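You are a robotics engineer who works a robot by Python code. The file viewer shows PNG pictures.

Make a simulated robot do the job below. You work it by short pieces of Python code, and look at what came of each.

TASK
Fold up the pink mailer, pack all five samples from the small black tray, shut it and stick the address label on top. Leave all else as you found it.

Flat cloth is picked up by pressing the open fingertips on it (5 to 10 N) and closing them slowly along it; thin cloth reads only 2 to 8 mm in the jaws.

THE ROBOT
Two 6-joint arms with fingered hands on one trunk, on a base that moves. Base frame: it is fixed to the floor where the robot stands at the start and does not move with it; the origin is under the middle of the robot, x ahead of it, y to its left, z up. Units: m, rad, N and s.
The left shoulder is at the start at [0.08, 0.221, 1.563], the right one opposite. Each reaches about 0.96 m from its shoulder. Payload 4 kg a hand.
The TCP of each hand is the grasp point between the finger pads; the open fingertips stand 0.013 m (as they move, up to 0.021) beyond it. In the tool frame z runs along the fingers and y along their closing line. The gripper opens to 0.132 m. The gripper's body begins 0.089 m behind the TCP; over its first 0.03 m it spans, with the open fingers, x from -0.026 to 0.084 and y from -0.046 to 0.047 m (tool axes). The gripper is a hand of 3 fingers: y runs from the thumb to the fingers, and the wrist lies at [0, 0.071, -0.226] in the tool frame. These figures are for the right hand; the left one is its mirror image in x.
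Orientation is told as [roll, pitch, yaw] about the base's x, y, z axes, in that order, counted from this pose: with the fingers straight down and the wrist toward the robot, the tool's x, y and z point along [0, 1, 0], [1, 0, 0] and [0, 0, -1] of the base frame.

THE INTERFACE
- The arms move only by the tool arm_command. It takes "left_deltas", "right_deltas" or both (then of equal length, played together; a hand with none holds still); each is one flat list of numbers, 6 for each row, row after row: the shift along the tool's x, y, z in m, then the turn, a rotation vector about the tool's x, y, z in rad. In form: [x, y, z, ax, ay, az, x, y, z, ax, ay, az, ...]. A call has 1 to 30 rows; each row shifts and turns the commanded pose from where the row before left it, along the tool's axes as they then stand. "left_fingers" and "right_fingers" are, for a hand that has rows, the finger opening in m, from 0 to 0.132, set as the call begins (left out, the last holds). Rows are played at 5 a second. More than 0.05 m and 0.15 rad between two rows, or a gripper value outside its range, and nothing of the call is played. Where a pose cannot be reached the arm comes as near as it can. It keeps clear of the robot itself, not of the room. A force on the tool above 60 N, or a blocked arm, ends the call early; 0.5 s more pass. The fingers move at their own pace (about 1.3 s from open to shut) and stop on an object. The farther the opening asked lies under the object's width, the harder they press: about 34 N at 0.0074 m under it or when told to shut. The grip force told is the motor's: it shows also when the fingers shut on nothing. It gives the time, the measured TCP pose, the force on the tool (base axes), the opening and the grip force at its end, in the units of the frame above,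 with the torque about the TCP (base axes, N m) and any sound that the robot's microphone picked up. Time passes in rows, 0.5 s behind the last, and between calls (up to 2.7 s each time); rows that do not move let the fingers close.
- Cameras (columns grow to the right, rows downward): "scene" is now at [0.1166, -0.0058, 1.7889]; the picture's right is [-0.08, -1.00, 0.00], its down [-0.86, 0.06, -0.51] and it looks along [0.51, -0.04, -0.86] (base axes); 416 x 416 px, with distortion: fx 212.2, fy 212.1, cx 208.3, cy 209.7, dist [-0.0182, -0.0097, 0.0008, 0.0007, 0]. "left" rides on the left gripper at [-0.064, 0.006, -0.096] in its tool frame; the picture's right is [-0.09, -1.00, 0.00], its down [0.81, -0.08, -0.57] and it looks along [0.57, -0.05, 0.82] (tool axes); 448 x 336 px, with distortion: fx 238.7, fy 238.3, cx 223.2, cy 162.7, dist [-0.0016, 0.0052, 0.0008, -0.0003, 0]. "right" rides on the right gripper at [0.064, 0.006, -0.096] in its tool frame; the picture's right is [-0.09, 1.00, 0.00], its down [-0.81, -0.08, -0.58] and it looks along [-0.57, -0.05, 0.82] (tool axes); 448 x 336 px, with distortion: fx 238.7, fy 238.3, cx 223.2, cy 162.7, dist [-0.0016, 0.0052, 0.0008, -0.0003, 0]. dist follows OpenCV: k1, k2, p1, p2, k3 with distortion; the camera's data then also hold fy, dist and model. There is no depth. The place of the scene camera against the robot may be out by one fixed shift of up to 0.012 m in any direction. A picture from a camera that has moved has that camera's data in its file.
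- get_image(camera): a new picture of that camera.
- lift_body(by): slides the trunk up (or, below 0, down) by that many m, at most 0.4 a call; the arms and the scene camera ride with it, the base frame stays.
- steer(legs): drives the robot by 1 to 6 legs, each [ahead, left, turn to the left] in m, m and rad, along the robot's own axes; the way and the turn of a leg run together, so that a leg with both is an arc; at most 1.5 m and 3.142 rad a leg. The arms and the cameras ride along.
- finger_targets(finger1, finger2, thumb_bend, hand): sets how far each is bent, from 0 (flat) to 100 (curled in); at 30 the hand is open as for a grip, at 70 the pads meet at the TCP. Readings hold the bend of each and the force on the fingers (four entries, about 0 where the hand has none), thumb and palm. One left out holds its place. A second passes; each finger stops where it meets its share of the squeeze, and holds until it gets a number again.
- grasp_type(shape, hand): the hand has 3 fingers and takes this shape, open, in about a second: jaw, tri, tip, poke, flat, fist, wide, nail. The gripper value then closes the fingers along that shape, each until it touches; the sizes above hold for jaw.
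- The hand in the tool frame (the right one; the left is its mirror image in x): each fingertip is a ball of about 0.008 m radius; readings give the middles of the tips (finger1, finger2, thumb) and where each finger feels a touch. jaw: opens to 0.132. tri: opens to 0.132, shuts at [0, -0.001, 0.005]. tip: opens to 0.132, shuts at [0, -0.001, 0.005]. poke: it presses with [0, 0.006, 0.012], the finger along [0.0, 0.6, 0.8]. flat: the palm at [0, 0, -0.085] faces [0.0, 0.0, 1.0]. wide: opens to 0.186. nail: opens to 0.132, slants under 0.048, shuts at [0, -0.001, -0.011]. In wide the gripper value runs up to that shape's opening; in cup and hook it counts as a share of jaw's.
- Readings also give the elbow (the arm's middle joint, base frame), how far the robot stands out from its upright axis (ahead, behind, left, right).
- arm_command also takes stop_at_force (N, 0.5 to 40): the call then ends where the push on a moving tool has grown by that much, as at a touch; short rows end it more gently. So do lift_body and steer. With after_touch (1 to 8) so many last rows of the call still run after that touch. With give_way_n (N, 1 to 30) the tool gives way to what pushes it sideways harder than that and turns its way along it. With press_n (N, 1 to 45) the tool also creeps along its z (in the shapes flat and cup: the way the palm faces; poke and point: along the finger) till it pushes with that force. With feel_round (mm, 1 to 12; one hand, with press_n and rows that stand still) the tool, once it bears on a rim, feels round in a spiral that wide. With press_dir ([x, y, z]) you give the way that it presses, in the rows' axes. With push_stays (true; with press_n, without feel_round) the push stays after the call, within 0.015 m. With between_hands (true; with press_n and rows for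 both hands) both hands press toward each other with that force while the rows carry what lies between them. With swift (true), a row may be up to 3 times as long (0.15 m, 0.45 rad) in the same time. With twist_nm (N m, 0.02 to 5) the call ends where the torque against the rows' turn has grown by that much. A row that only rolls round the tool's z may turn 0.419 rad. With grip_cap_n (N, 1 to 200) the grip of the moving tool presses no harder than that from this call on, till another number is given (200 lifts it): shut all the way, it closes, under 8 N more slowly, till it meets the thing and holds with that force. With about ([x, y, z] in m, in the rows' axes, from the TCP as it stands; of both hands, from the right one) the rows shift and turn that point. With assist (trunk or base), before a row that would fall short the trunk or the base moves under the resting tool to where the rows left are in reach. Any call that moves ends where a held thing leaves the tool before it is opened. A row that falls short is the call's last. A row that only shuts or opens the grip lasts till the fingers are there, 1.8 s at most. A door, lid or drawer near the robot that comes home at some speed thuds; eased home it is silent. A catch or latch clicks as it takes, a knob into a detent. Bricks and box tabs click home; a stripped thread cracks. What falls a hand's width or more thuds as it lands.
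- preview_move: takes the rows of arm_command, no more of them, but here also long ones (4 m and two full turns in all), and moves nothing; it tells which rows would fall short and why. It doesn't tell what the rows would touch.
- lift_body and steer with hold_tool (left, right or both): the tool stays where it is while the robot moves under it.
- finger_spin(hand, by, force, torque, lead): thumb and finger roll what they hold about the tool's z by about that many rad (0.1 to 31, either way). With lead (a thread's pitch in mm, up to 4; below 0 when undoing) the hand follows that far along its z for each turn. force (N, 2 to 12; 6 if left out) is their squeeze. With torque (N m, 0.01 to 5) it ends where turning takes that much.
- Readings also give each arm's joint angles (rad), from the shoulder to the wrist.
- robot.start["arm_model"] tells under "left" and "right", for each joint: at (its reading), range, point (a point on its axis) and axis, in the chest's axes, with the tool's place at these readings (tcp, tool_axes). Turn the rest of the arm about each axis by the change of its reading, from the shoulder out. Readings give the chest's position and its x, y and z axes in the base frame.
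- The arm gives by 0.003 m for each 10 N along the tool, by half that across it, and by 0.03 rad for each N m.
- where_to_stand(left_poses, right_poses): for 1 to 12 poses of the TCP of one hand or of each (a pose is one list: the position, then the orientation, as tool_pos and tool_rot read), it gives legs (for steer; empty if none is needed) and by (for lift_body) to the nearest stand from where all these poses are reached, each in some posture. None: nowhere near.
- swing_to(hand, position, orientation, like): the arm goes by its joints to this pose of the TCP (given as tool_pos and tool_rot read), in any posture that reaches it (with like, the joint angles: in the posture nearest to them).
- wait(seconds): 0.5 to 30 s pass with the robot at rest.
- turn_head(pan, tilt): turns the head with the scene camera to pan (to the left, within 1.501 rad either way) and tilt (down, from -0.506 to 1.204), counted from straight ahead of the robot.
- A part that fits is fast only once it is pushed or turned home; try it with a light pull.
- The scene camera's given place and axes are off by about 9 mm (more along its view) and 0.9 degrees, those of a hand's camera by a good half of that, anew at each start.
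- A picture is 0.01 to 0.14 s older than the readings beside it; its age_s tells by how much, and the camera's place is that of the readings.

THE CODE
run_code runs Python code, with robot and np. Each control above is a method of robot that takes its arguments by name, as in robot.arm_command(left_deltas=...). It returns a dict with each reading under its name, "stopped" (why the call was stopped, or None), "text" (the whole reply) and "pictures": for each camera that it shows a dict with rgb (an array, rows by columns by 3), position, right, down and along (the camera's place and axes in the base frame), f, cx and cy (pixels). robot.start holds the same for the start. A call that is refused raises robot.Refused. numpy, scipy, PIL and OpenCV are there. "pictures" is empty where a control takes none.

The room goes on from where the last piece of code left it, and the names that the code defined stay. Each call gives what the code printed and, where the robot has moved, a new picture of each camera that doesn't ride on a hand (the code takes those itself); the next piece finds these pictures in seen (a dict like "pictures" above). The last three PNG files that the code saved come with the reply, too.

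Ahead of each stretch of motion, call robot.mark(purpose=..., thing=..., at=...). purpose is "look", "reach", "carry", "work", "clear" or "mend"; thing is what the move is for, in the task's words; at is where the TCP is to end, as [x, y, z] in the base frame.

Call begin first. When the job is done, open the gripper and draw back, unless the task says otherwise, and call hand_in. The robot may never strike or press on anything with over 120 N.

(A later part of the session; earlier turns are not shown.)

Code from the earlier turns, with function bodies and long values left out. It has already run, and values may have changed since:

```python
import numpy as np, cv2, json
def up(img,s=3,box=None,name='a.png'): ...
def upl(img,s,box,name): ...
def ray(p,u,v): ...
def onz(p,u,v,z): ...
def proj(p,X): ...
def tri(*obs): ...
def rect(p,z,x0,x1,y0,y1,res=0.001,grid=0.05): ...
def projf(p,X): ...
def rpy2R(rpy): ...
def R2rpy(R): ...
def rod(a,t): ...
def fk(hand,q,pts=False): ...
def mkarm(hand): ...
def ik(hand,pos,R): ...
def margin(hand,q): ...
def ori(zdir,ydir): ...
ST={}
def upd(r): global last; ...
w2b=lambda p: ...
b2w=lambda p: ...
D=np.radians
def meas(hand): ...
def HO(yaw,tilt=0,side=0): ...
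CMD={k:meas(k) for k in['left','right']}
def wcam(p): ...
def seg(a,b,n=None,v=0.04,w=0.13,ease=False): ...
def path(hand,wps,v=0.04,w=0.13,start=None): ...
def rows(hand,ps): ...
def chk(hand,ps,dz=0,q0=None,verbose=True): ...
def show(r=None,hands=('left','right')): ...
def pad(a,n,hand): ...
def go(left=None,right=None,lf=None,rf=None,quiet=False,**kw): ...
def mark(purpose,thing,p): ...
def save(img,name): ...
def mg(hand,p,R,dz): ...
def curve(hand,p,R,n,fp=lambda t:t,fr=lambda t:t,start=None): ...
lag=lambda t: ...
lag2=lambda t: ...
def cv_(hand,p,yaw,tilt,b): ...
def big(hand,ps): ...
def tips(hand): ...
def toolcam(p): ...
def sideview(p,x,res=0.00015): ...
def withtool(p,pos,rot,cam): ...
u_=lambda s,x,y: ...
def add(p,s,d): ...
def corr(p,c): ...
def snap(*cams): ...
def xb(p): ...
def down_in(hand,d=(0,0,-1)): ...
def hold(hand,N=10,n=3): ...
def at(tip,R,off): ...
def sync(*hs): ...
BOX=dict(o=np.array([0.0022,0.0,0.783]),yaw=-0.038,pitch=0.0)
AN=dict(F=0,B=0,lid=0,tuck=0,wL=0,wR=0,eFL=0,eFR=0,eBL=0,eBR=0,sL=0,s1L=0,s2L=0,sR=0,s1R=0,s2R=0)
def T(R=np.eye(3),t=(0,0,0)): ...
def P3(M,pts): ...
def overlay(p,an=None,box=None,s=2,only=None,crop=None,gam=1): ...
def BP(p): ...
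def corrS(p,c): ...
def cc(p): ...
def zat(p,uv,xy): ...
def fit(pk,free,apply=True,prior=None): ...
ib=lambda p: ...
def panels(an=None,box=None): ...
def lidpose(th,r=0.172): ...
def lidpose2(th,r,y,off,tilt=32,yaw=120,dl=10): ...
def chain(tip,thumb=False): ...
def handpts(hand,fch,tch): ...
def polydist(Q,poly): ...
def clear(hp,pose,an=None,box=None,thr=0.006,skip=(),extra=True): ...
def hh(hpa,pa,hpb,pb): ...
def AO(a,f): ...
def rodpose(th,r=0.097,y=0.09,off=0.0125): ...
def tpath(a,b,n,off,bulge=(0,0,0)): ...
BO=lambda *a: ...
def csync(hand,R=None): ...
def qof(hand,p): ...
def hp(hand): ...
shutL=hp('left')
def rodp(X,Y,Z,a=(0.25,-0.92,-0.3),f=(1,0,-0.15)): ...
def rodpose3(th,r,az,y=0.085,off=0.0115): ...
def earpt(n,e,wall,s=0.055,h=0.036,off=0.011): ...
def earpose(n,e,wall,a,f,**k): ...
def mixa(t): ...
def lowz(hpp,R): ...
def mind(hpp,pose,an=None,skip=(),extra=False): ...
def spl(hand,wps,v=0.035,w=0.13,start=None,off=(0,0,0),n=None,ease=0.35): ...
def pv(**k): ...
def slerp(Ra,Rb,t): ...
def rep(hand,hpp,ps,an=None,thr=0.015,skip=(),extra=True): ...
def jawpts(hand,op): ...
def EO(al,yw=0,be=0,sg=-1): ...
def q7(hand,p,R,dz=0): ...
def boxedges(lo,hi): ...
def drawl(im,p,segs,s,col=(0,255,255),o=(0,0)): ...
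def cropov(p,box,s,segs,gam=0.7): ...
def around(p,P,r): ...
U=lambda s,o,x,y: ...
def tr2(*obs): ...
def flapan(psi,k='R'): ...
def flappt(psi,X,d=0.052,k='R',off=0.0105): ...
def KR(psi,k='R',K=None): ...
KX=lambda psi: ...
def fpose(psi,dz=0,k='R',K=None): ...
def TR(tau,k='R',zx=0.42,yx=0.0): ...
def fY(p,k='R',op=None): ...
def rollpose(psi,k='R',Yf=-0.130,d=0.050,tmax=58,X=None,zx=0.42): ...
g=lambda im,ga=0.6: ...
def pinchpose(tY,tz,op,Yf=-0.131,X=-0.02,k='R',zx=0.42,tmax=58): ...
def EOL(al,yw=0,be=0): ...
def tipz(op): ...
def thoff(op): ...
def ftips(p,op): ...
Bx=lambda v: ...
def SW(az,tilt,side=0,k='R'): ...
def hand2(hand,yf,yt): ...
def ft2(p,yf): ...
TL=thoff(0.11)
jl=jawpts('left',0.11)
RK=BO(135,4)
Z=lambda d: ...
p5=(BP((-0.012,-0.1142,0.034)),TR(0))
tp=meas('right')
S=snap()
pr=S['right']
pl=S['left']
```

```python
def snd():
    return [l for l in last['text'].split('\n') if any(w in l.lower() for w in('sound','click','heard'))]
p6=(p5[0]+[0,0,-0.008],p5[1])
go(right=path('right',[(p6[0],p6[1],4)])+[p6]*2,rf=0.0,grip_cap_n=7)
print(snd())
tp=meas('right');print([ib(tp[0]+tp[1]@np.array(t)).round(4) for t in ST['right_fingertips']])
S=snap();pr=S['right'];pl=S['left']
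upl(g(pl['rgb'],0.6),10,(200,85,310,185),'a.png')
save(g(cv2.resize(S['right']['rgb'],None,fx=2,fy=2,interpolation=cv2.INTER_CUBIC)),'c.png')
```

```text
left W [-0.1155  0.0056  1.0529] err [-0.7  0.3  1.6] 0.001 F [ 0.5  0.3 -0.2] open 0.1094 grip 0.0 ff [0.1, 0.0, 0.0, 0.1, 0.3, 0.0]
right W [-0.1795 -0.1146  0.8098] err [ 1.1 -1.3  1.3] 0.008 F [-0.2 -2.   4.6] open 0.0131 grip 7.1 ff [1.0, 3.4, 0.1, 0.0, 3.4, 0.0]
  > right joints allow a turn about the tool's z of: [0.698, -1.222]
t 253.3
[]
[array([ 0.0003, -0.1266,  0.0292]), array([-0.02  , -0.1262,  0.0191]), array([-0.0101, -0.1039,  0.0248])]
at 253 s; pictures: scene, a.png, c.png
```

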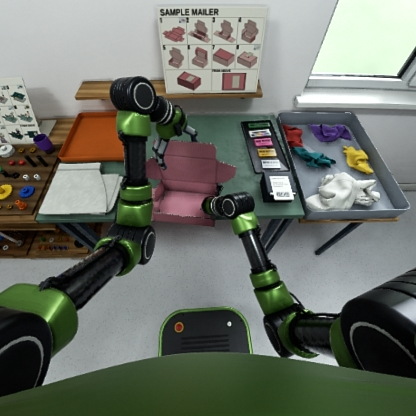

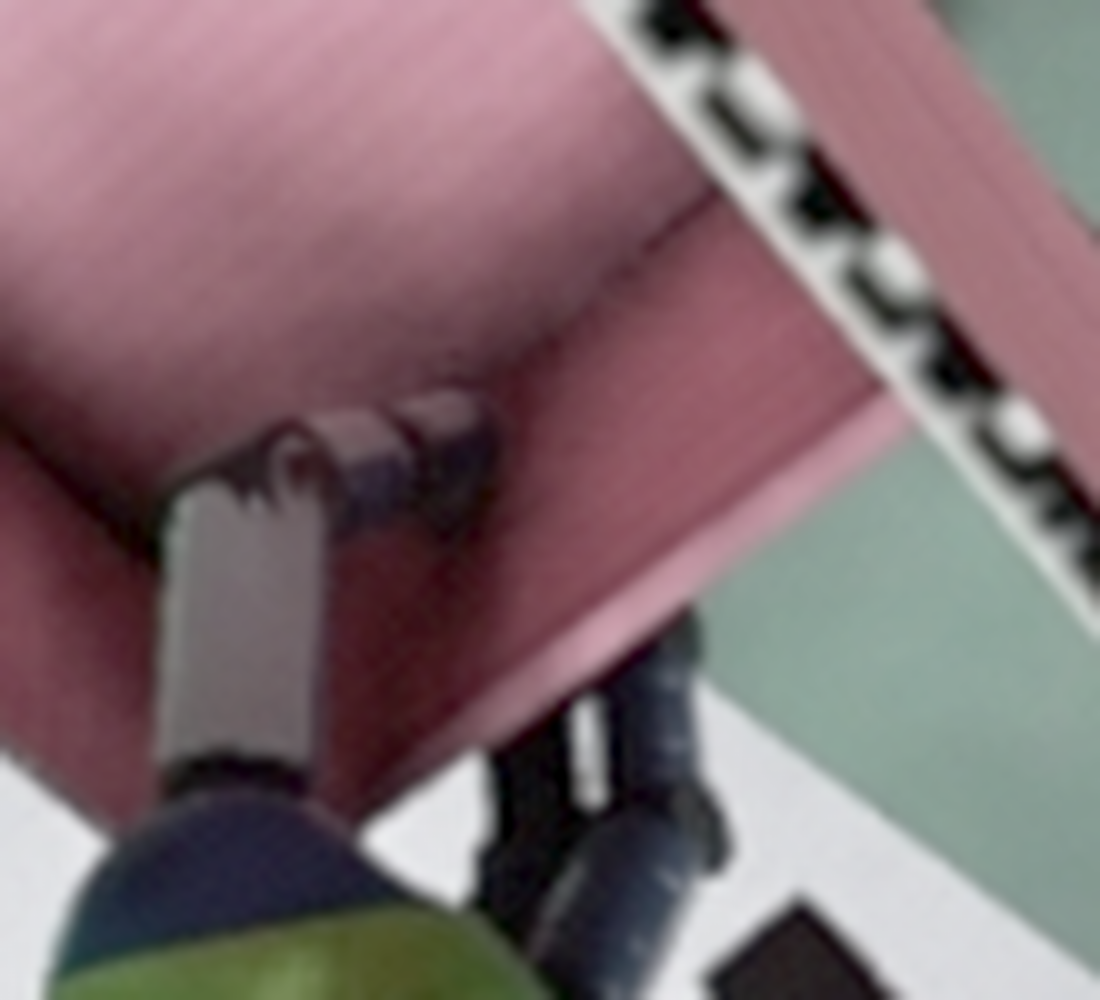

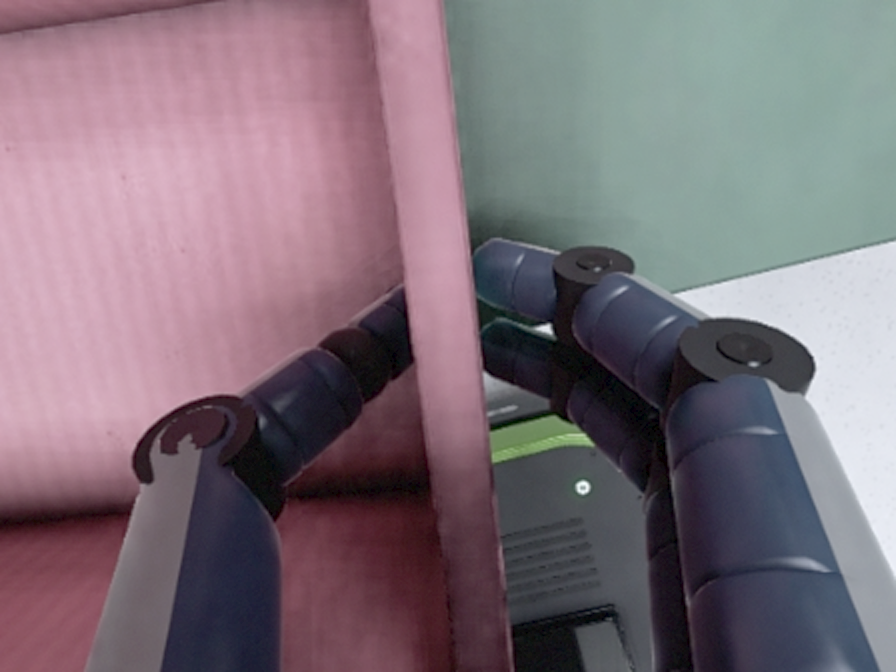

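```python
# refit box place from the right picture (floor edges and wall top)
pr=S['right']
for uv in((0,33),(200,2),(0,522),(330,496)):print(uv,ib(onz(pr,*u_(2,*uv),0.7825)).round(4))
BOX['o'][:2]+=Bx((0.0045,0.0025,0))[:2];BOX['yaw']+=D(1.3)
for uv in((0,33),(200,2),(0,522),(330,496)):print(uv,ib(onz(pr,*u_(2,*uv),0.7825)).round(4))
for uv in((370,5),(441,5),(455,660),(511,660)):print('top',uv,ib(onz(pr,*u_(2,*uv),0.7825+0.081)).round(4))
hR=hp('right');mR=meas('right');print(ib(mR[0]))
def hhd(a,pa,b,pb):return int(hh(a,pa,b,pb).split()[-1])
an=dict(B=88,lid=3,tuck=0,F=88,eFL=75,eBL=80)
res=[]
for op in(0.0,0.05,0.09):
  hpp=shutL if op==0 else jawpts('left',op);off=np.array([0,0,0.0]) if op==0 else thoff(op)
  for yaw in(100,115,130,145):
    for tilt in(10,25,40):
      for side in(-40,-20,0,20,40):
        for X in(0.02,0.035,0.05):
          R=BO(yaw,tilt,side);p=at(BP((X,-0.1135,0.091)),R,off)
          d=min(hhd(hpp,p,hR,mR),mind(hpp,p,an,skip=('s1R','s2R','sR','eBR','eFR')))
          if d>8:res.append((d,op,yaw,tilt,side,X,round(q7('left',*p)[1],2),clear(hpp,p,an,thr=0.004)))
res.sort(reverse=True)
for r in res[:25]:print(r)
```

```text
(0, 33) [0.0822 0.0118 0.    ]
(200, 2) [ 0.0841 -0.049   0.    ]
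(0, 522) [-0.0728  0.0528  0.    ]
(330, 496) [-0.0694 -0.0668  0.    ]
(0, 33) [0.0779 0.0076 0.    ]
(200, 2) [ 0.0784 -0.0533  0.    ]
(0, 522) [-0.0761  0.052   0.    ]
(330, 496) [-0.0755 -0.0676  0.    ]
top (370, 5) [ 0.0338 -0.114   0.081 ]
top (441, 5) [ 0.0327 -0.1228  0.081 ]
top (455, 660) [-0.0605 -0.1147  0.081 ]
top (511, 660) [-0.0609 -0.1235  0.081 ]
[-0.0179 -0.1174  0.0273]
(19, 0.09, 130, 25, 0, 0.05, np.float64(0.71), ['s1R/thd 3'])
(16, 0.09, 130, 25, 20, 0.02, np.float64(0.67), ['s1R/thd 3'])
(15, 0.09, 130, 40, 0, 0.05, np.float64(0.88), ['s1R/thd 3'])
(15, 0.09, 130, 40, 0, 0.035, np.float64(0.84), ['s1R/thd 3'])
(15, 0.09, 115, 40, 0, 0.02, np.float64(0.77), ['s1R/thd 3'])
(13, 0.09, 115, 40, 0, 0.035, np.float64(0.77), ['s1R/thd 3'])
(12, 0.09, 130, 40, 20, 0.02, np.float64(0.76), ['s1R/thd 3'])
(12, 0.09, 115, 40, -20, 0.05, np.float64(0.87), ['s1R/thd 3'])
(12, 0.09, 100, 40, -20, 0.035, np.float64(0.8), ['s1R/thd 3'])
(12, 0.09, 100, 40, -20, 0.02, np.float64(0.79), ['s1R/thd 3'])
(12, 0.0, 145, 25, 20, 0.02, np.float64(0.4), ['s1R/f1d 1', 's2R/f1d 2'])
(11, 0.05, 130, 40, 0, 0.05, np.float64(0.88), ['s1R/thd 3'])
(11, 0.0, 145, 40, 20, 0.035, np.float64(0.75), ['s1R/thd 0', 's2R/f2m 2'])
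(10, 0.09, 145, 40, 20, 0.035, np.float64(0.85), ['s1R/thd 3'])
(10, 0.09, 130, 40, 20, 0.035, np.float64(0.77), ['s1R/thd 3'])
(10, 0.09, 130, 25, 0, 0.035, np.float64(0.7), ['s1R/thd 3'])
(10, 0.05, 130, 25, 0, 0.05, np.float64(0.68), ['s1R/thd 3'])
(9, 0.09, 145, 40, 40, 0.035, np.float64(0.78), ['s1R/thd 3'])
(9, 0.09, 145, 40, 40, 0.02, np.float64(0.78), ['s1R/thd 3'])
(9, 0.09, 115, 40, -20, 0.035, np.float64(0.82), ['s1R/thd 3'])
(9, 0.05, 115, 40, -20, 0.05, np.float64(0.86), ['s1R/thd 3'])
at 253 s; pictures: none, as the robot has not moved
```

```python
tp=meas('right');tt=[ib(tp[0]+tp[1]@np.array(t)) for t in ST['right_fingertips']];Yc=(tt[2][1]+(tt[0][1]+tt[1][1])/2)/2;print(Yc)
BOX['o'][:2]+=Bx((0,Yc+0.116,0))[:2]
RP=BO(128,24);c=CMD['left'];T=None if False else None
```

```text
-0.11729164921646029
at 253 s; pictures: none, as the robot has not moved
```

```python
def T(R,t):
    M=np.eye(4);M[:3,:3]=R;M[:3,3]=t;return M
AN.update(B=88,lid=3,tuck=0,F=88,eFL=75,eBL=80,sR=90,s1R=75,s2R=105,eFR=90,eBR=90)
pP=at(BP((0.044,-0.1135,0.097)),RP,TL)
wp=[at(BP((0.088,-0.03,0.30)),RK,TL),at(BP((0.075,-0.03,0.325)),RK,TL),at(BP((0.028,-0.04,0.315)),slerp(RK,RP,0.3),TL),at(BP((0.03,-0.055,0.22)),slerp(RK,RP,0.8),TL),at(BP((0.04,-0.075,0.135)),RP,TL),at(BP((0.044,-0.108,0.110)),RP,TL),pP]
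pL=spl('left',wp,v=0.028,off=TL)
print(len(pL));rep('left',jl,pL,thr=0.015);print([hh(jl,p,hR,mR) for p in pL[-8:]],pv(left=pL))
```

```text
16
0 [0.039 0.015 0.283] ['tuck/thd -4']
1 [0.044 0.016 0.3  ] ['tuck/thd 3']
15 [ 0.007 -0.066  0.076] ['eBR/thd 14', 'sR/thd 10', 's1R/thd 7', 's2R/thd 8']
left n 16 min margin 0.08 at 3 max step 0.12 q end [-0.25  0.16  0.    1.78  0.83 -1.16  2.27]
['thd-cam 80', 'thd-cam 61', 'thd-cam 48', 'thd-cam 41', 'thm-cam 38', 'thm-cam 28', 'thm-cam 19', 'thp-cam 15'] {'left': 'ok'}
at 253 s; pictures: scene
```

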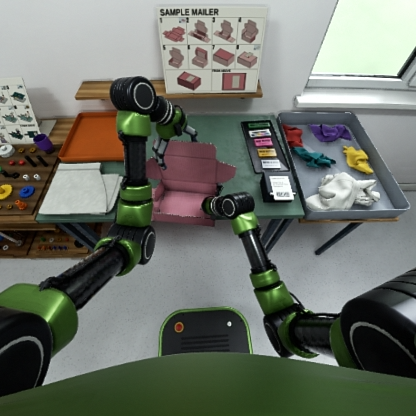

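```python
mark('reach','top of the right wall of the pink mailer',pP[0])
go(left=pL);print(snd())
S=snap()
save(overlay(S['scene'],s=5,crop=(90,65,300,270)),'a.png')
save(overlay(S['left'],s=2,gam=0.7),'b.png')
save(overlay(S['right'],s=2,gam=0.7),'c.png')
```

```text
left W [-0.1474 -0.0706  0.8607] err [-1.  -0.7  2.1] 0.002 F [ 0.6  1.1 -0.2] open 0.1094 grip 0.0 ff [0.0, 0.0, 0.0, 0.0, 0.0, 0.0]
right W [-0.1796 -0.1145  0.8097] err [ 0.9 -1.2  1.2] 0.008 F [-0.8 -1.   3.6] open 0.0121 grip 6.7 ff [1.3, 3.5, 0.0, 0.1, 3.6, 0.0]
  > left joints allow a turn about the tool's z of: [1.396, -0.524]
t 257.0
[]
at 257 s; pictures: scene, a.png, b.png, c.png
```

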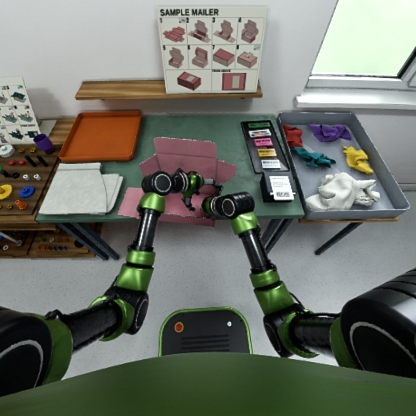

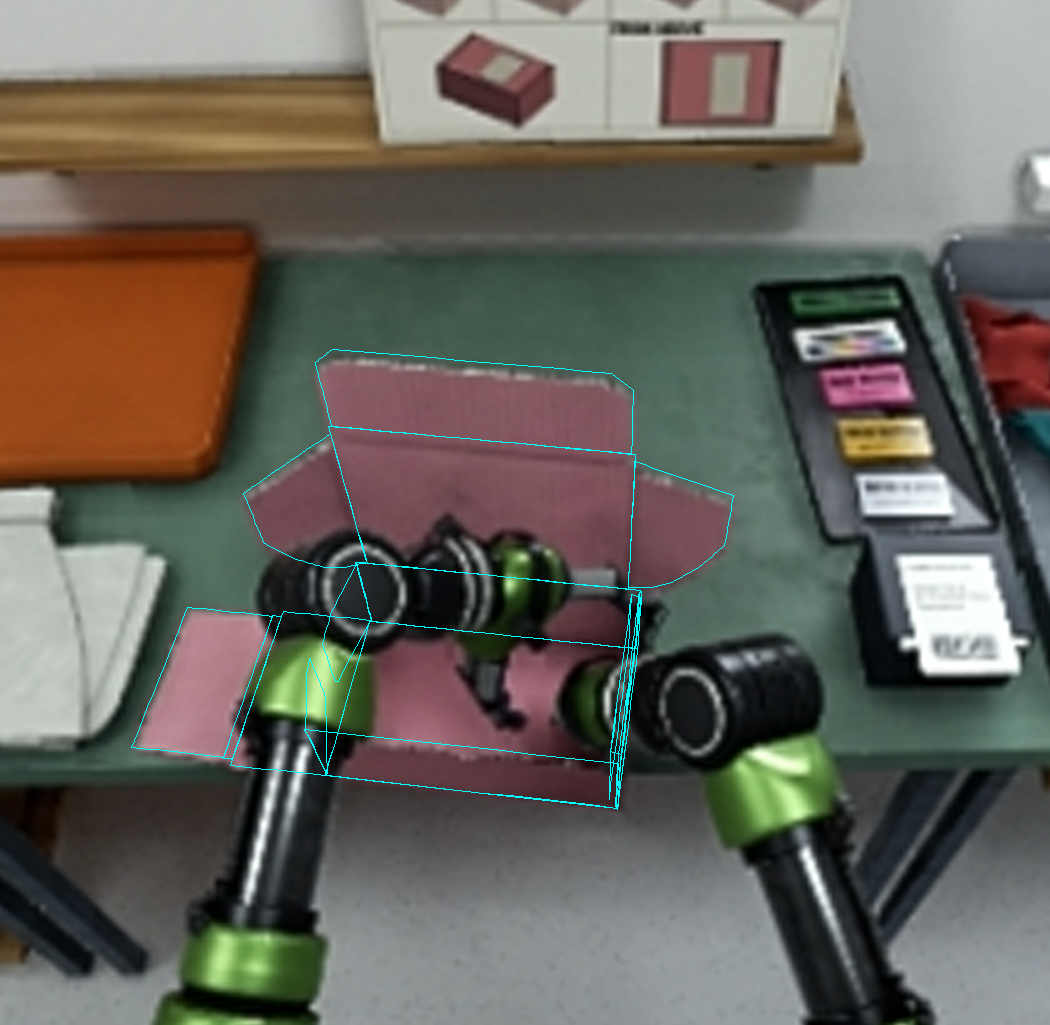

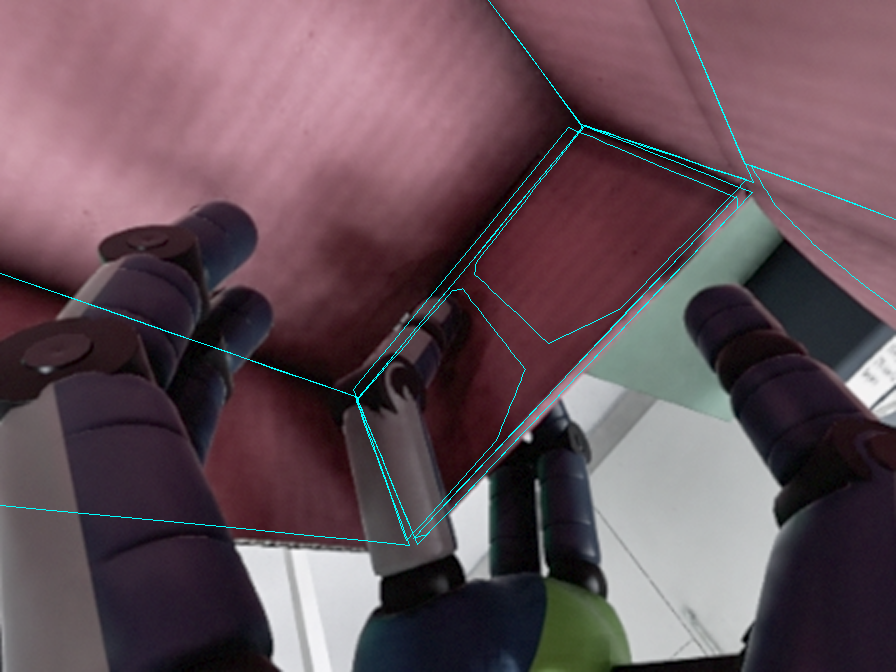

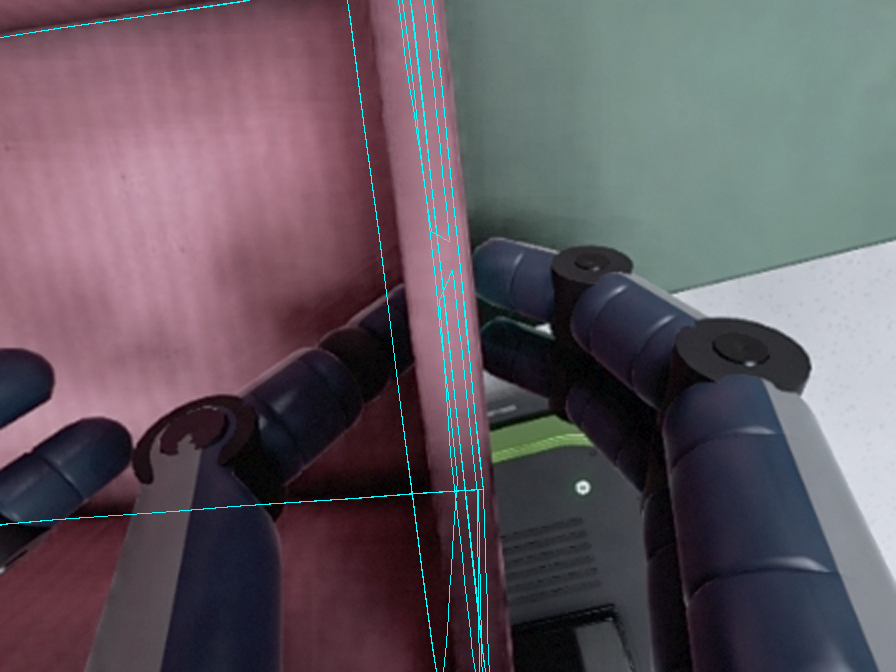

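```python
pQ=(pP[0]+[0,0,-0.028],pP[1])
mark('work','top of the right wall of the pink mailer',pP[0]+[0,0,-0.01])
go(left=path('left',[(pQ[0],pQ[1],10)]),stop_at_force=18);print(snd())
tp=meas('left');print([ib(tp[0]+tp[1]@np.array(t)).round(4) for t in ST['left_fingertips']],ST.get('left_touch'))
S=snap()
save(g(cv2.resize(S['left']['rgb'],None,fx=2,fy=2,interpolation=cv2.INTER_CUBIC),0.5),'b.png')
save(overlay(S['right'],s=2,gam=0.7),'c.png')
```

```text
left W [-0.1456 -0.0691  0.8403] err [0.9 0.7 9.7] 0.036 F [-4.3  2.8 15.5] open 0.1093 grip 0.0 ff [0.0, 0.0, 0.0, 0.0, 14.7, 0.0]
right W [-0.1798 -0.1145  0.8096] err [ 0.7 -1.2  1.1] 0.009 F [ 1.5 -1.8  2.8] open 0.0121 grip 6.7 ff [1.5, 3.6, 0.0, 0.0, 3.3, 0.0]
  > left joints allow a turn about the tool's z of: [1.396, -0.524]
  > heard: click, click
t 259.6
['heard: click, click']
[array([-0.0154, -0.0152,  0.0258]), array([-0.0332, -0.0313,  0.0258]), array([ 0.0462, -0.1148,  0.0845])] [None, None, [-0.0009, -0.0648, 0.008]]
at 260 s; pictures: scene, b.png, c.png
```

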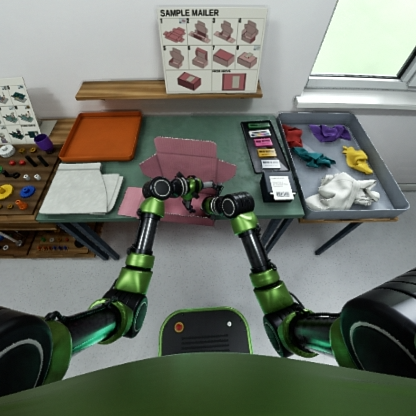

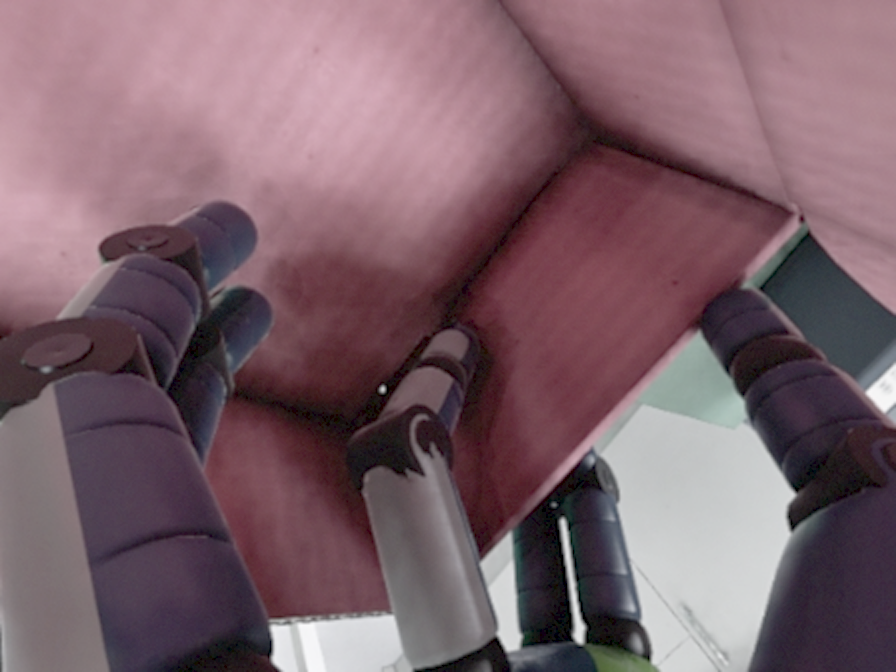

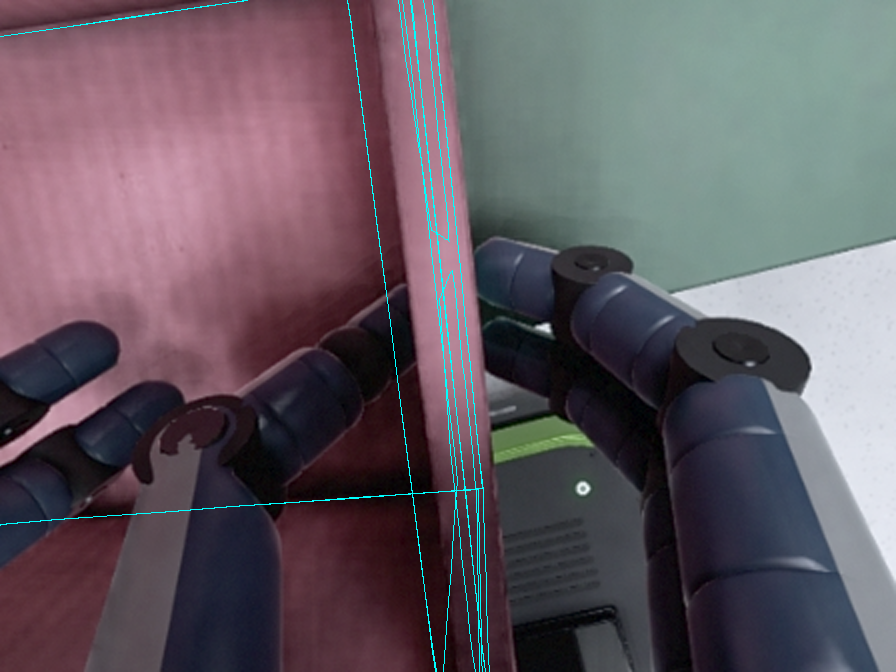

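```python
AN.update(sR=90,s1R=90,s2R=90,B=89,lid=2,F=88.5,eFL=68,eBL=80)
OLD=dict(o=BOX['o'].copy(),yaw=BOX['yaw'])
NEW=dict(o=np.array([-0.166,-0.010,0.7825]),yaw=D(0.5))
def boxmove(pose,A,B,t=1.0):
    ya=A['yaw']+(B['yaw']-A['yaw'])*t;Rr=rod([0,0,1],ya-A['yaw']);loc=rod([0,0,1],-A['yaw'])@(pose[0]-A['o'])
    pe=B['o']+rod([0,0,1],B['yaw'])@loc;p=pose[0]+(pe-pose[0])*t
    return (p,Rr@pose[1]),dict(o=p-rod([0,0,1],ya)@loc,yaw=ya)
csync('left');csync('right');cr=(CMD['right'][0]+[0,0,0.001],CMD['right'][1]);c=CMD['left']
BOX.update(NEW);RWG=EOL(55,0,-22);T4=thoff(0.04);j4=jawpts('left',0.04)
wg0=at(BP((0.012,0.150,0.138)),RWG,T4);wg1=at(BP((0.125,0.148,0.122)),RWG,T4)
print(mg('left',*wg0,0),mg('left',*wg1,0),clear(j4,wg0,thr=0.025),clear(j4,wg1,dict(wL=-45,lid=-22),thr=0.02))
BOX.update(OLD)
pL=spl('left',[(c[0]+[-0.004,0.008,0.045],c[1]),(c[0]+[-0.03,0.07,0.09],slerp(c[1],RWG,0.25)),(wg0[0]+[-0.02,-0.03,0.02],slerp(c[1],RWG,0.85)),wg0],v=0.03)
n=max(len(pL),17);pL=pL+[pL[-1]]*(n-len(pL))
u=np.clip((np.arange(1,n+1)-6)/(n-6),0,1);u=3*u**2-2*u**3
mv=[boxmove(cr,OLD,NEW,t) for t in u];pR=[m[0] for m in mv]
for i in range(n):
    cl=[clear(hq,pL[i],box=mv[i][1],thr=0.015) for hq in((jl,j4) if i<5 else (j4,))]
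    print(i,pL[i][0].round(3),cl,hh(jl if i<5 else j4,pL[i],hR,pR[i]))
chk('left',pL);chk('right',pR);print(pv(left=pL,right=pR))
```

```text
0.15( 2.9)  0.24( 2.8) ['wL/thm 9'] ['wL/thd 3']
0 [-0.148 -0.068  0.851] [['eBR/thd 7', 'sR/thd 4', 's1R/thd 1', 's2R/thd 3'], ['s1R/thd 13', 's2R/thd 12']] thp-cam 17
1 [-0.15  -0.064  0.871] [[], []] thm-cam 14
2 [-0.155 -0.054  0.889] [[], []] thm-cam 18
3 [-0.164 -0.033  0.906] [['F/f2d 13'], []] thd-cam 28
4 [-0.174 -0.008  0.919] [[], []] thd-cam 50
5 [-0.181  0.014  0.924] [[]] thd-palm 69
6 [-0.188  0.036  0.927] [[]] thd-palm 87
7 [-0.194  0.058  0.93 ] [[]] thd-palm 108
8 [-0.199  0.079  0.932] [[]] f2d-palm 130
9 [-0.202  0.098  0.933] [[]] f2d-palm 149
10 [-0.202  0.116  0.933] [[]] f2d-palm 167
11 [-0.194  0.131  0.924] [[]] f2d-palm 184
12 [-0.182  0.144  0.913] [[]] f2d-palm 198
13 [-0.182  0.144  0.913] [[]] f2d-palm 201
14 [-0.182  0.144  0.913] [['wL/thm 14']] f2d-palm 203
15 [-0.182  0.144  0.913] [['wL/thm 10']] f2d-palm 204
16 [-0.182  0.144  0.913] [['wL/thm 9']] f2d-palm 204
left n 17 min margin 0.15 at 12 max step 0.08 q end [ 0.42  0.02  0.    1.86  1.26 -1.21  2.85]
right n 17 min margin 0.63 at 12 max step 0.03 q end [-0.21 -0.03  0.    1.94  0.6  -1.36  1.7 ]
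{'left': 'ok', 'right': 'ok'}
at 260 s; pictures: scene
```

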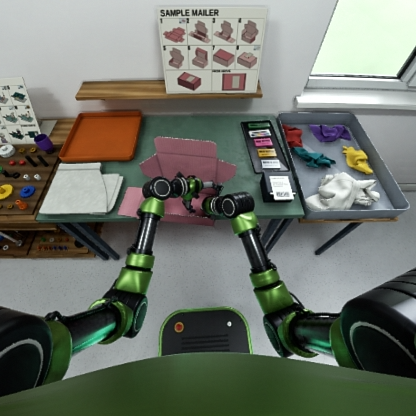

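```python
wg0=(wg0[0]+[-0.007,0,0],wg0[1])
pL=spl('left',[(c[0]+[-0.004,0.008,0.045],c[1]),(c[0]+[-0.028,0.07,0.095],slerp(c[1],RWG,0.25)),(wg0[0]+[-0.015,-0.03,0.02],slerp(c[1],RWG,0.85)),wg0],n=17)
mark('carry','pink mailer (turn it square again)',pR[-1][0])
go(left=pL,right=pR,lf=0.04,rf=0.0,grip_cap_n=25);print(snd())
BOX.update(NEW)
S=snap()
save(overlay(S['scene'],s=5,crop=(90,95,300,300)),'a.png')
save(overlay(S['left'],s=2,gam=0.7),'b.png')
save(overlay(S['right'],s=2,gam=0.7),'c.png')
```

```text
left W [-0.1911  0.1446  0.9117] err [-1.6  0.4 -1.1] 0.007 F [-0.7 -0.3 -0.4] open 0.0402 grip 0.0 ff [0.0, 0.1, 0.1, 0.0, 0.0, 0.1]
right W [-0.1828 -0.125   0.8102] err [ 0.1  0.7 -0.2] 0.007 F [0.6 0.7 0.9] open 0.011 grip 17.4 ff [6.8, 7.2, 0.0, 0.0, 14.4, 0.0]
  > left joints allow a turn about the tool's z of: [1.396, 0.0]
  > right joints allow a turn about the tool's z of: [1.047, -1.047]
t 263.5
[]
at 264 s; pictures: scene, a.png, b.png, c.png
```

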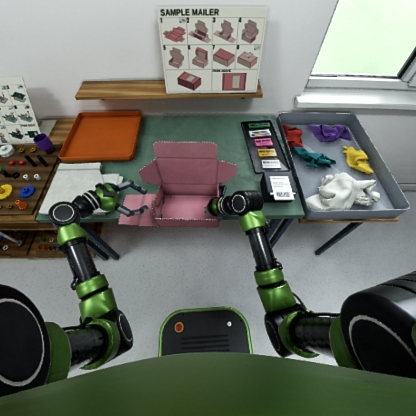

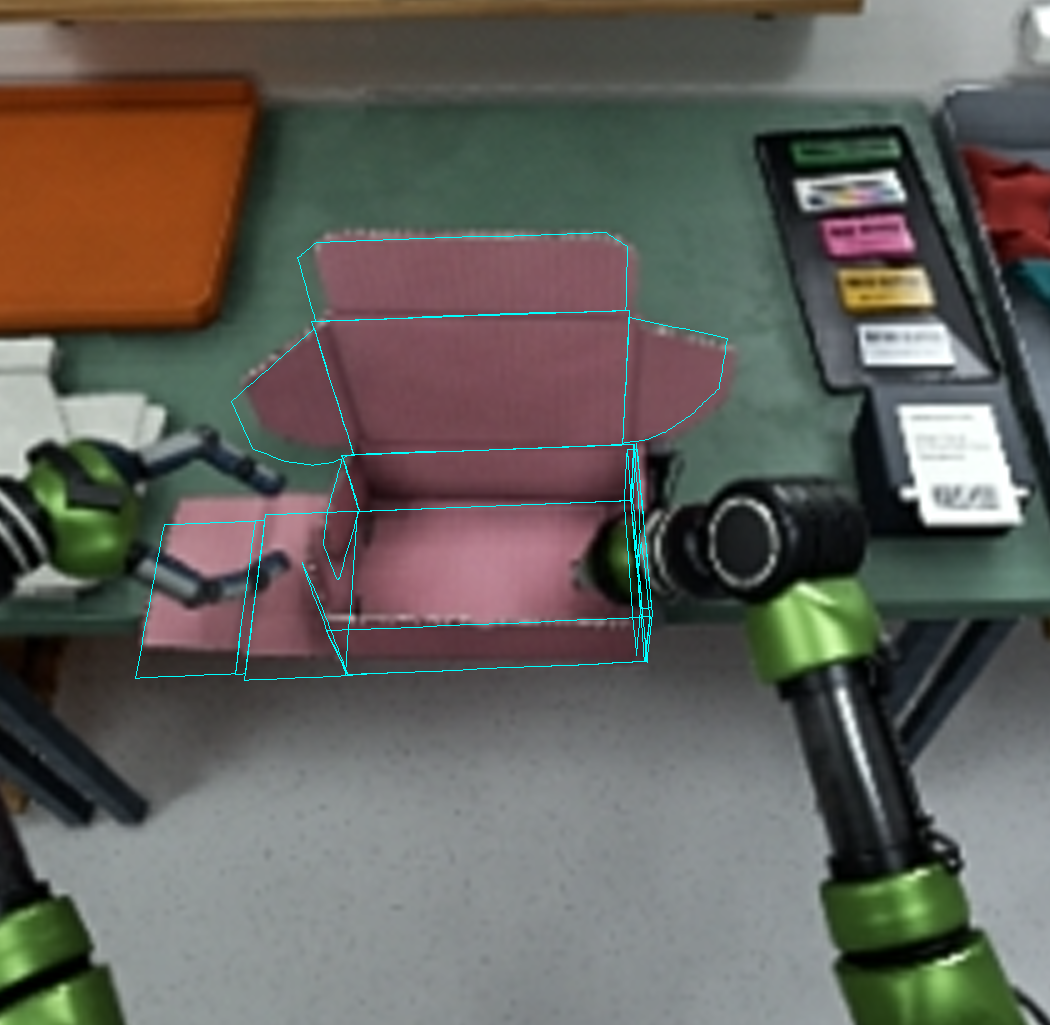

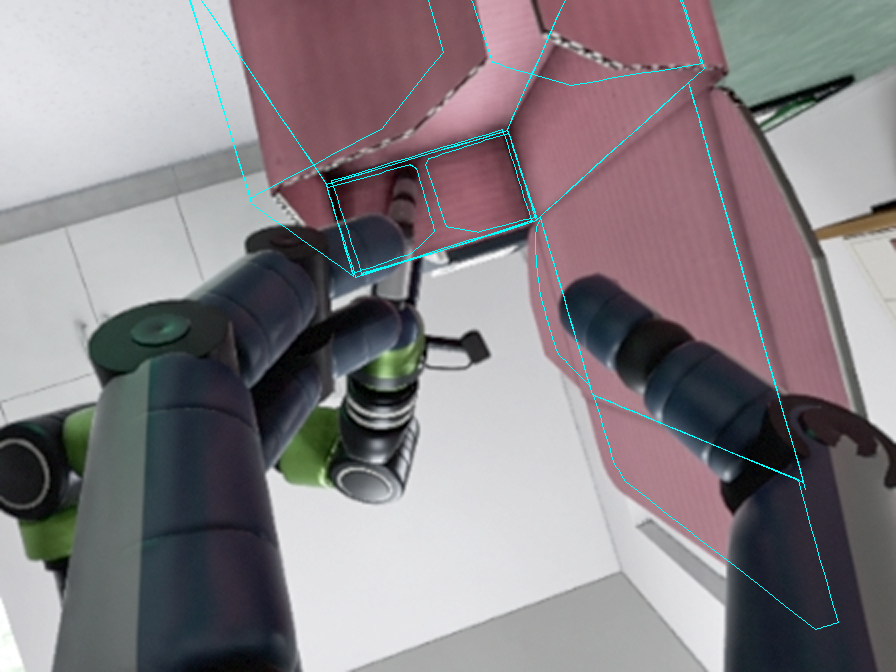

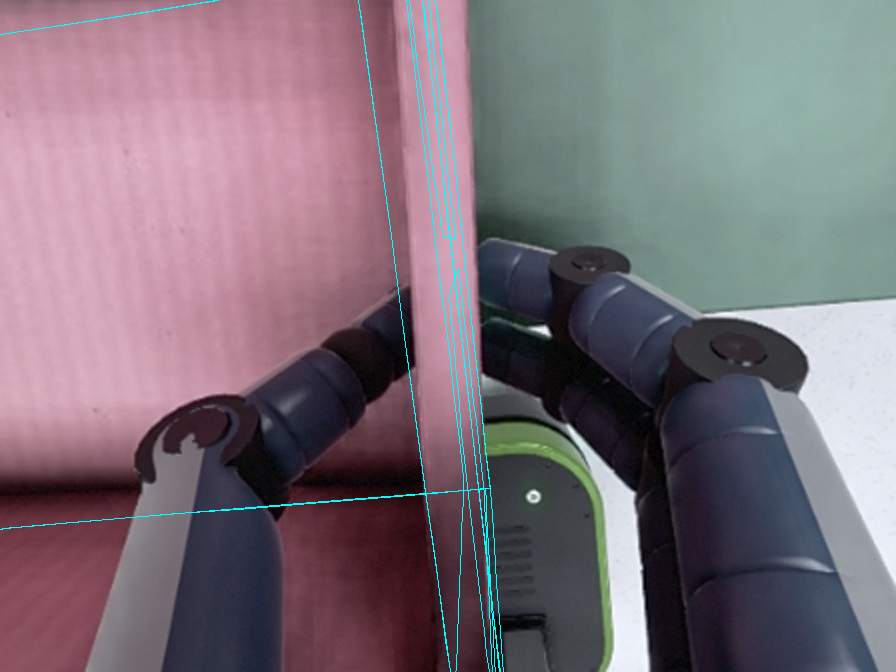

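```python
pr=S['right'];sc=S['scene'];pl=S['left']
for uv in((0,485),(300,492)):print(uv,ib(onz(pr,*u_(2,*uv),0.7825)).round(4))
o=(90,95)
for uv in((178,499),(143,646),(365,504),(350,657),(645,660)):print(uv,onz(sc,*U(5,o,*uv),0.7825).round(4),ib(onz(sc,*U(5,o,*uv),0.7825)).round(4))
upl(g(sc['rgb'],0.9),8,(115,130,245,240),'a.png')
```

```text
(0, 485) [-0.0607  0.0497  0.    ]
(300, 492) [-0.0727 -0.0545  0.    ]
(178, 499) [-0.071   0.263   0.7825] [ 0.0974  0.2721 -0.    ]
(143, 646) [-0.2124  0.2685  0.7825] [-0.0439  0.2789 -0.    ]
(365, 504) [-0.0828  0.1019  0.7825] [0.0841 0.1112 0.    ]
(350, 657) [-0.2286  0.104   0.7825] [-0.0616  0.1145  0.    ]
(645, 660) [-0.2406 -0.1271  0.7825] [-0.0756 -0.1165  0.    ]
at 264 s; pictures: a.png
```

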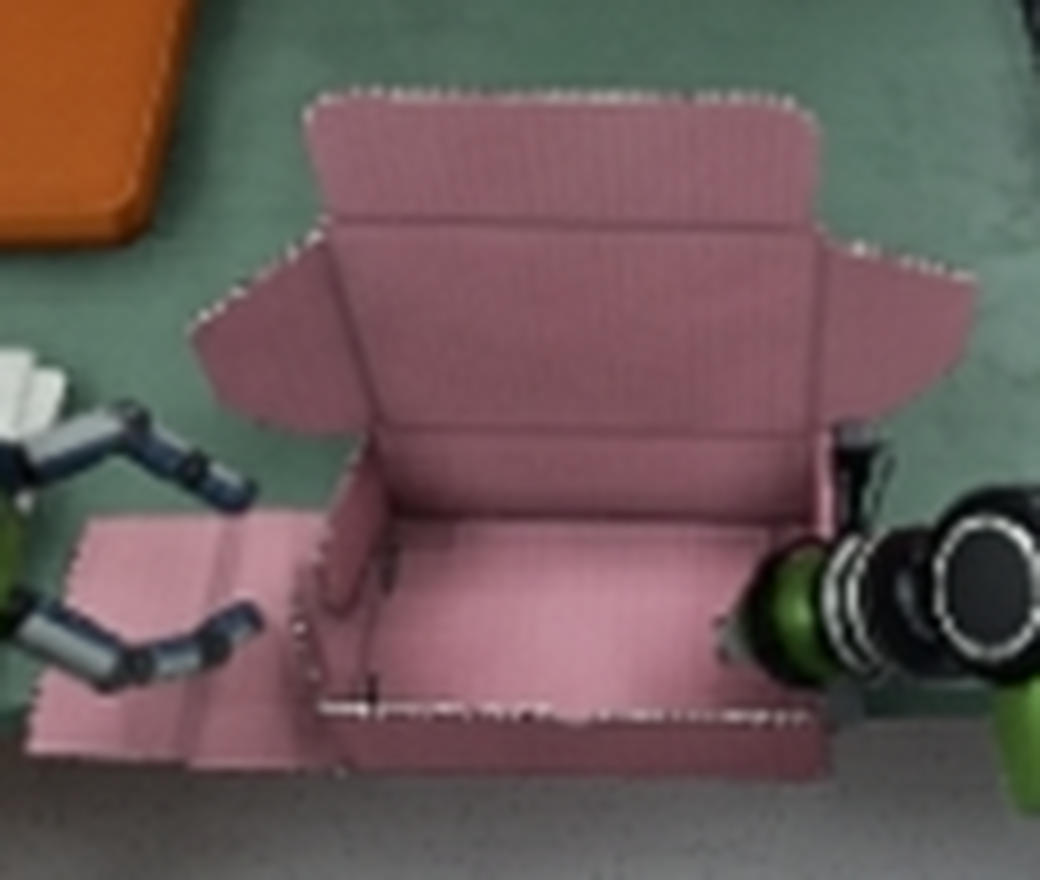

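```python
c=CMD['right'];e=(c[0]+[0,-0.002,-0.001],Z(5)@c[1])
go(right=path('right',[(e[0],e[1],5)]))
S=snap();pr=S['right'];sc=S['scene'];pl=S['left']
upl(g(sc['rgb'],0.9),8,(115,130,245,240),'a.png')
save(overlay(S['left'],s=2,gam=0.7),'b.png')
save(overlay(S['right'],s=2,gam=0.7),'c.png')
```

```text
left W [-0.1911  0.1443  0.9118] err [-1.6  0.1 -1. ] 0.004 F [-0.4 -0.7  0.7] open 0.0402 grip 0.1 ff [0.1, 0.0, 0.1, 0.0, 0.0, 0.1]
right W [-0.1822 -0.1259  0.8101] err [0.7 1.8 0.7] 0.006 F [0.1 1.1 5.5] open 0.0107 grip 25.1 ff [10.0, 10.0, 0.1, 0.1, 21.0, 0.0]
  > right joints allow a turn about the tool's z of: [1.047, -0.873]
t 264.8
at 265 s; pictures: scene, a.png, b.png, c.png
```

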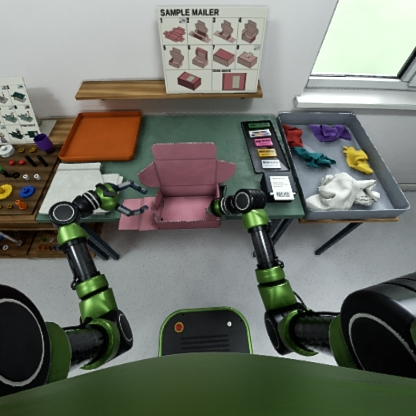

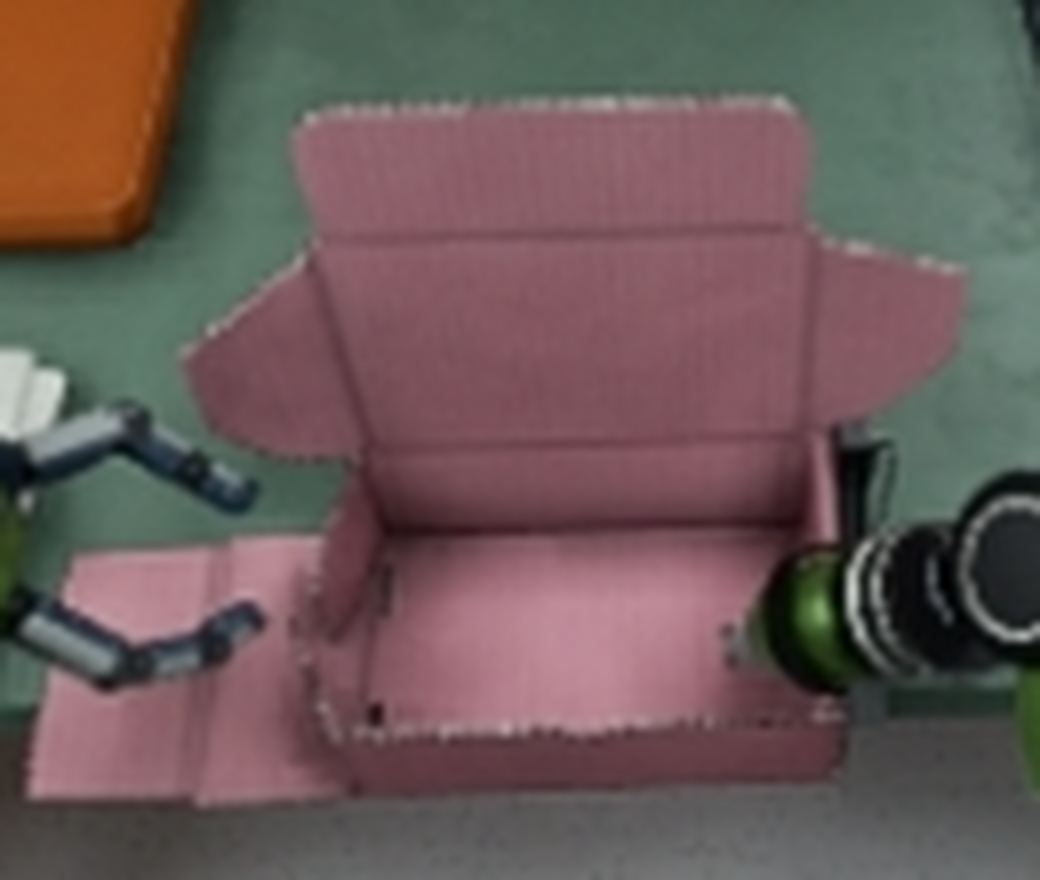

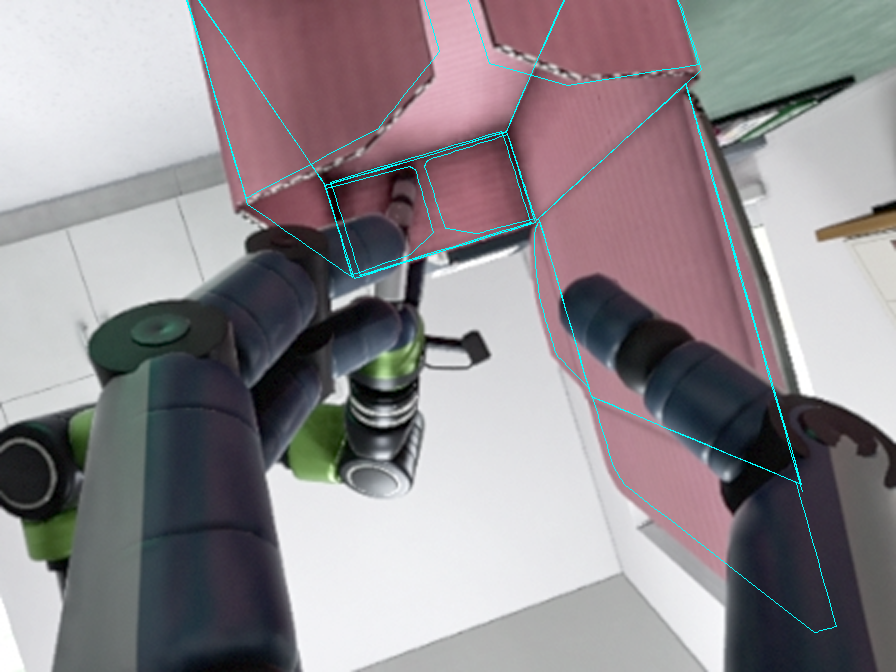

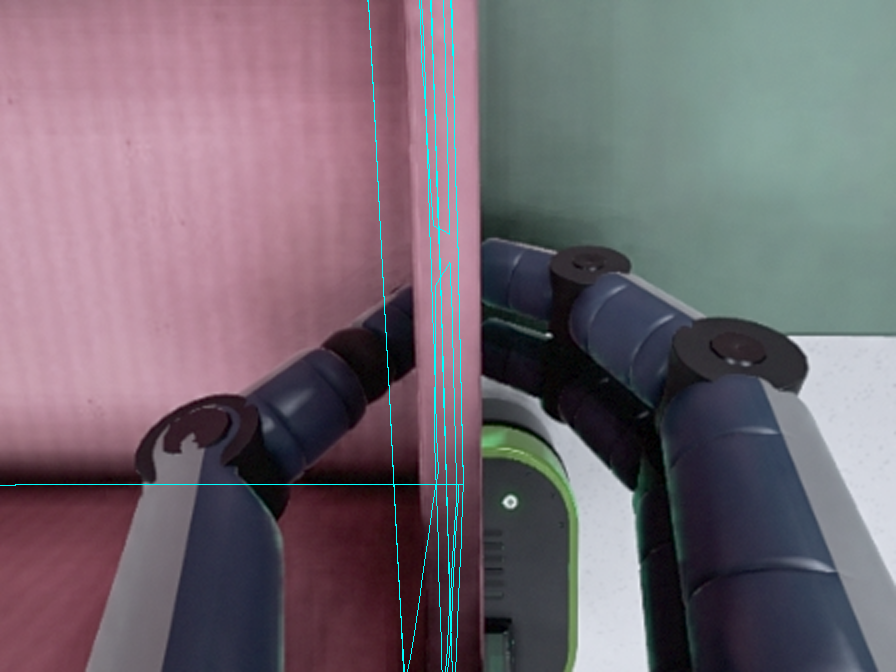

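```python
BOX['yaw']=D(0.7);BOX['o'][:2]=[-0.1675,-0.0115]
j4r=jawpts('right',0.04)
for yaw in(-135,-142,-150):
    R=BO(yaw,0);p=BP((0.006,-0.036,0.0135));print(yaw,mg('right',p,R,0),clear(j4r,(p,R),thr=0.025,skip=('base',),extra=False))
RHr=BO(-142,0);pHr=BP((0.005,-0.036,0.0135))
csync('right');c=CMD['right']
pR=[c]+spl('right',[(c[0]+[-0.006,0,0.04],c[1]),(c[0]+[-0.004,0.008,0.078],slerp(c[1],RHr,0.2)),(pHr+[-0.004,-0.008,0.088],slerp(c[1],RHr,0.8)),(pHr+[0,0,0.045],RHr),(pHr+[0,0,0.004],RHr)],v=0.026)
print(len(pR));rep('right',j4r,pR,thr=0.012);print(pv(right=pR))
```

```text
-135  0.26( 2.7) ['lid/cam 9', 'wR/cam 14', 's2R/f1p 21']
-142  0.12( 2.9) ['lid/cam 15', 'wR/cam 18', 's2R/f1p 24']
-150 -0.05( 3.0) ['B/thp 23', 'lid/cam 24', 'wR/cam 24', 's1R/cam 24', 's2R/cam 25']
15
0 [-0.018 -0.116  0.026] ['s2R/thd 11', 'table/f2d 11']
1 [-0.021 -0.116  0.042] ['s2R/thd 11']
2 [-0.023 -0.116  0.059] ['s2R/thd 11']
5 [-0.02  -0.103  0.104] ['sR/f2d 9', 's1R/f2d 9']
6 [-0.016 -0.09   0.104] ['eFR/f2d 12', 'sR/f2d 8', 's1R/f2d 6', 's2R/f2d 8']
7 [-0.011 -0.075  0.104] ['s1R/f2d 11', 's2R/f2d 11']
14 [ 0.005 -0.036  0.018] ['base/f1d 4', 'table/f1d 7']
right n 15 min margin 0.10 at 12 max step 0.16 q end [-0.4   0.21  0.    1.68  0.17 -1.21  2.89]
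{'right': 'ok'}
at 265 s; pictures: scene
```

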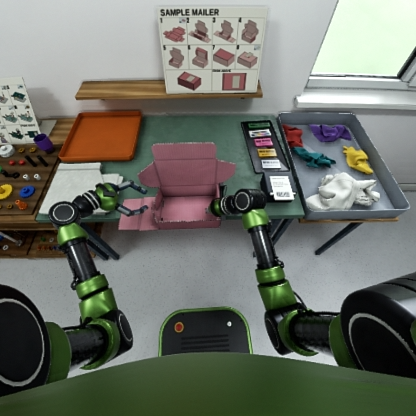

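```python
RHr=BO(-139,0)
pR=[c]+spl('right',[(c[0]+[-0.006,0,0.045],c[1]),(c[0]+[-0.004,0.008,0.09],slerp(c[1],RHr,0.2)),(pHr+[-0.006,-0.008,0.098],slerp(c[1],RHr,0.8)),(pHr+[0,0,0.045],RHr),(pHr+[0,0,0.004],RHr)],v=0.028)
mark('reach','floor of the pink mailer (hold it down)',pHr)
go(right=pR,rf=0.04,grip_cap_n=200);print(snd())
if last.get('stopped'):pass
else:hold('right',20,n=4)
S=snap();pr=S['right'];sc=S['scene'];pl=S['left']
save(overlay(S['scene'],s=5,crop=(90,95,300,300)),'a.png')
save(overlay(S['left'],s=2,gam=0.7),'b.png')
save(overlay(S['right'],s=2,gam=0.7),'c.png')
```

```text
left W [-0.1909  0.1444  0.9118] err [-1.4  0.2 -1. ] 0.004 F [ 0.8  1.  -0.3] open 0.0402 grip 0.0 ff [0.0, 0.0, 0.1, 0.0, 0.0, 0.1]
right W [-0.1615 -0.0465  0.7996] err [ 0.5  0.9 -0.4] 0.005 F [-0.7 -0.1  0. ] open 0.0396 grip 0.2 ff [0.0, 0.0, 0.0, 0.0, 0.0, 0.0]
  > right joints allow a turn about the tool's z of: [0.0, -1.571]
t 270.1
[]
left W [-0.1909  0.144   0.9126] err [-1.4 -0.3 -0.2] 0.002 F [-0.1 -0.2  1. ] open 0.0402 grip 0.0 ff [0.1, 0.0, 0.0, 0.0, 0.0, 0.1]
right W [-0.1607 -0.0465  0.7975] err [ 1.3  0.9 -2.5] 0.005 F [-3.2 -0.8 20.3] open 0.0414 grip 0.0 ff [7.9, 5.6, 0.0, 0.0, 6.9, 0.0]
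  > right joints allow a turn about the tool's z of: [0.0, -1.571]
t 271.5
at 272 s; pictures: scene, a.png, b.png, c.png
```

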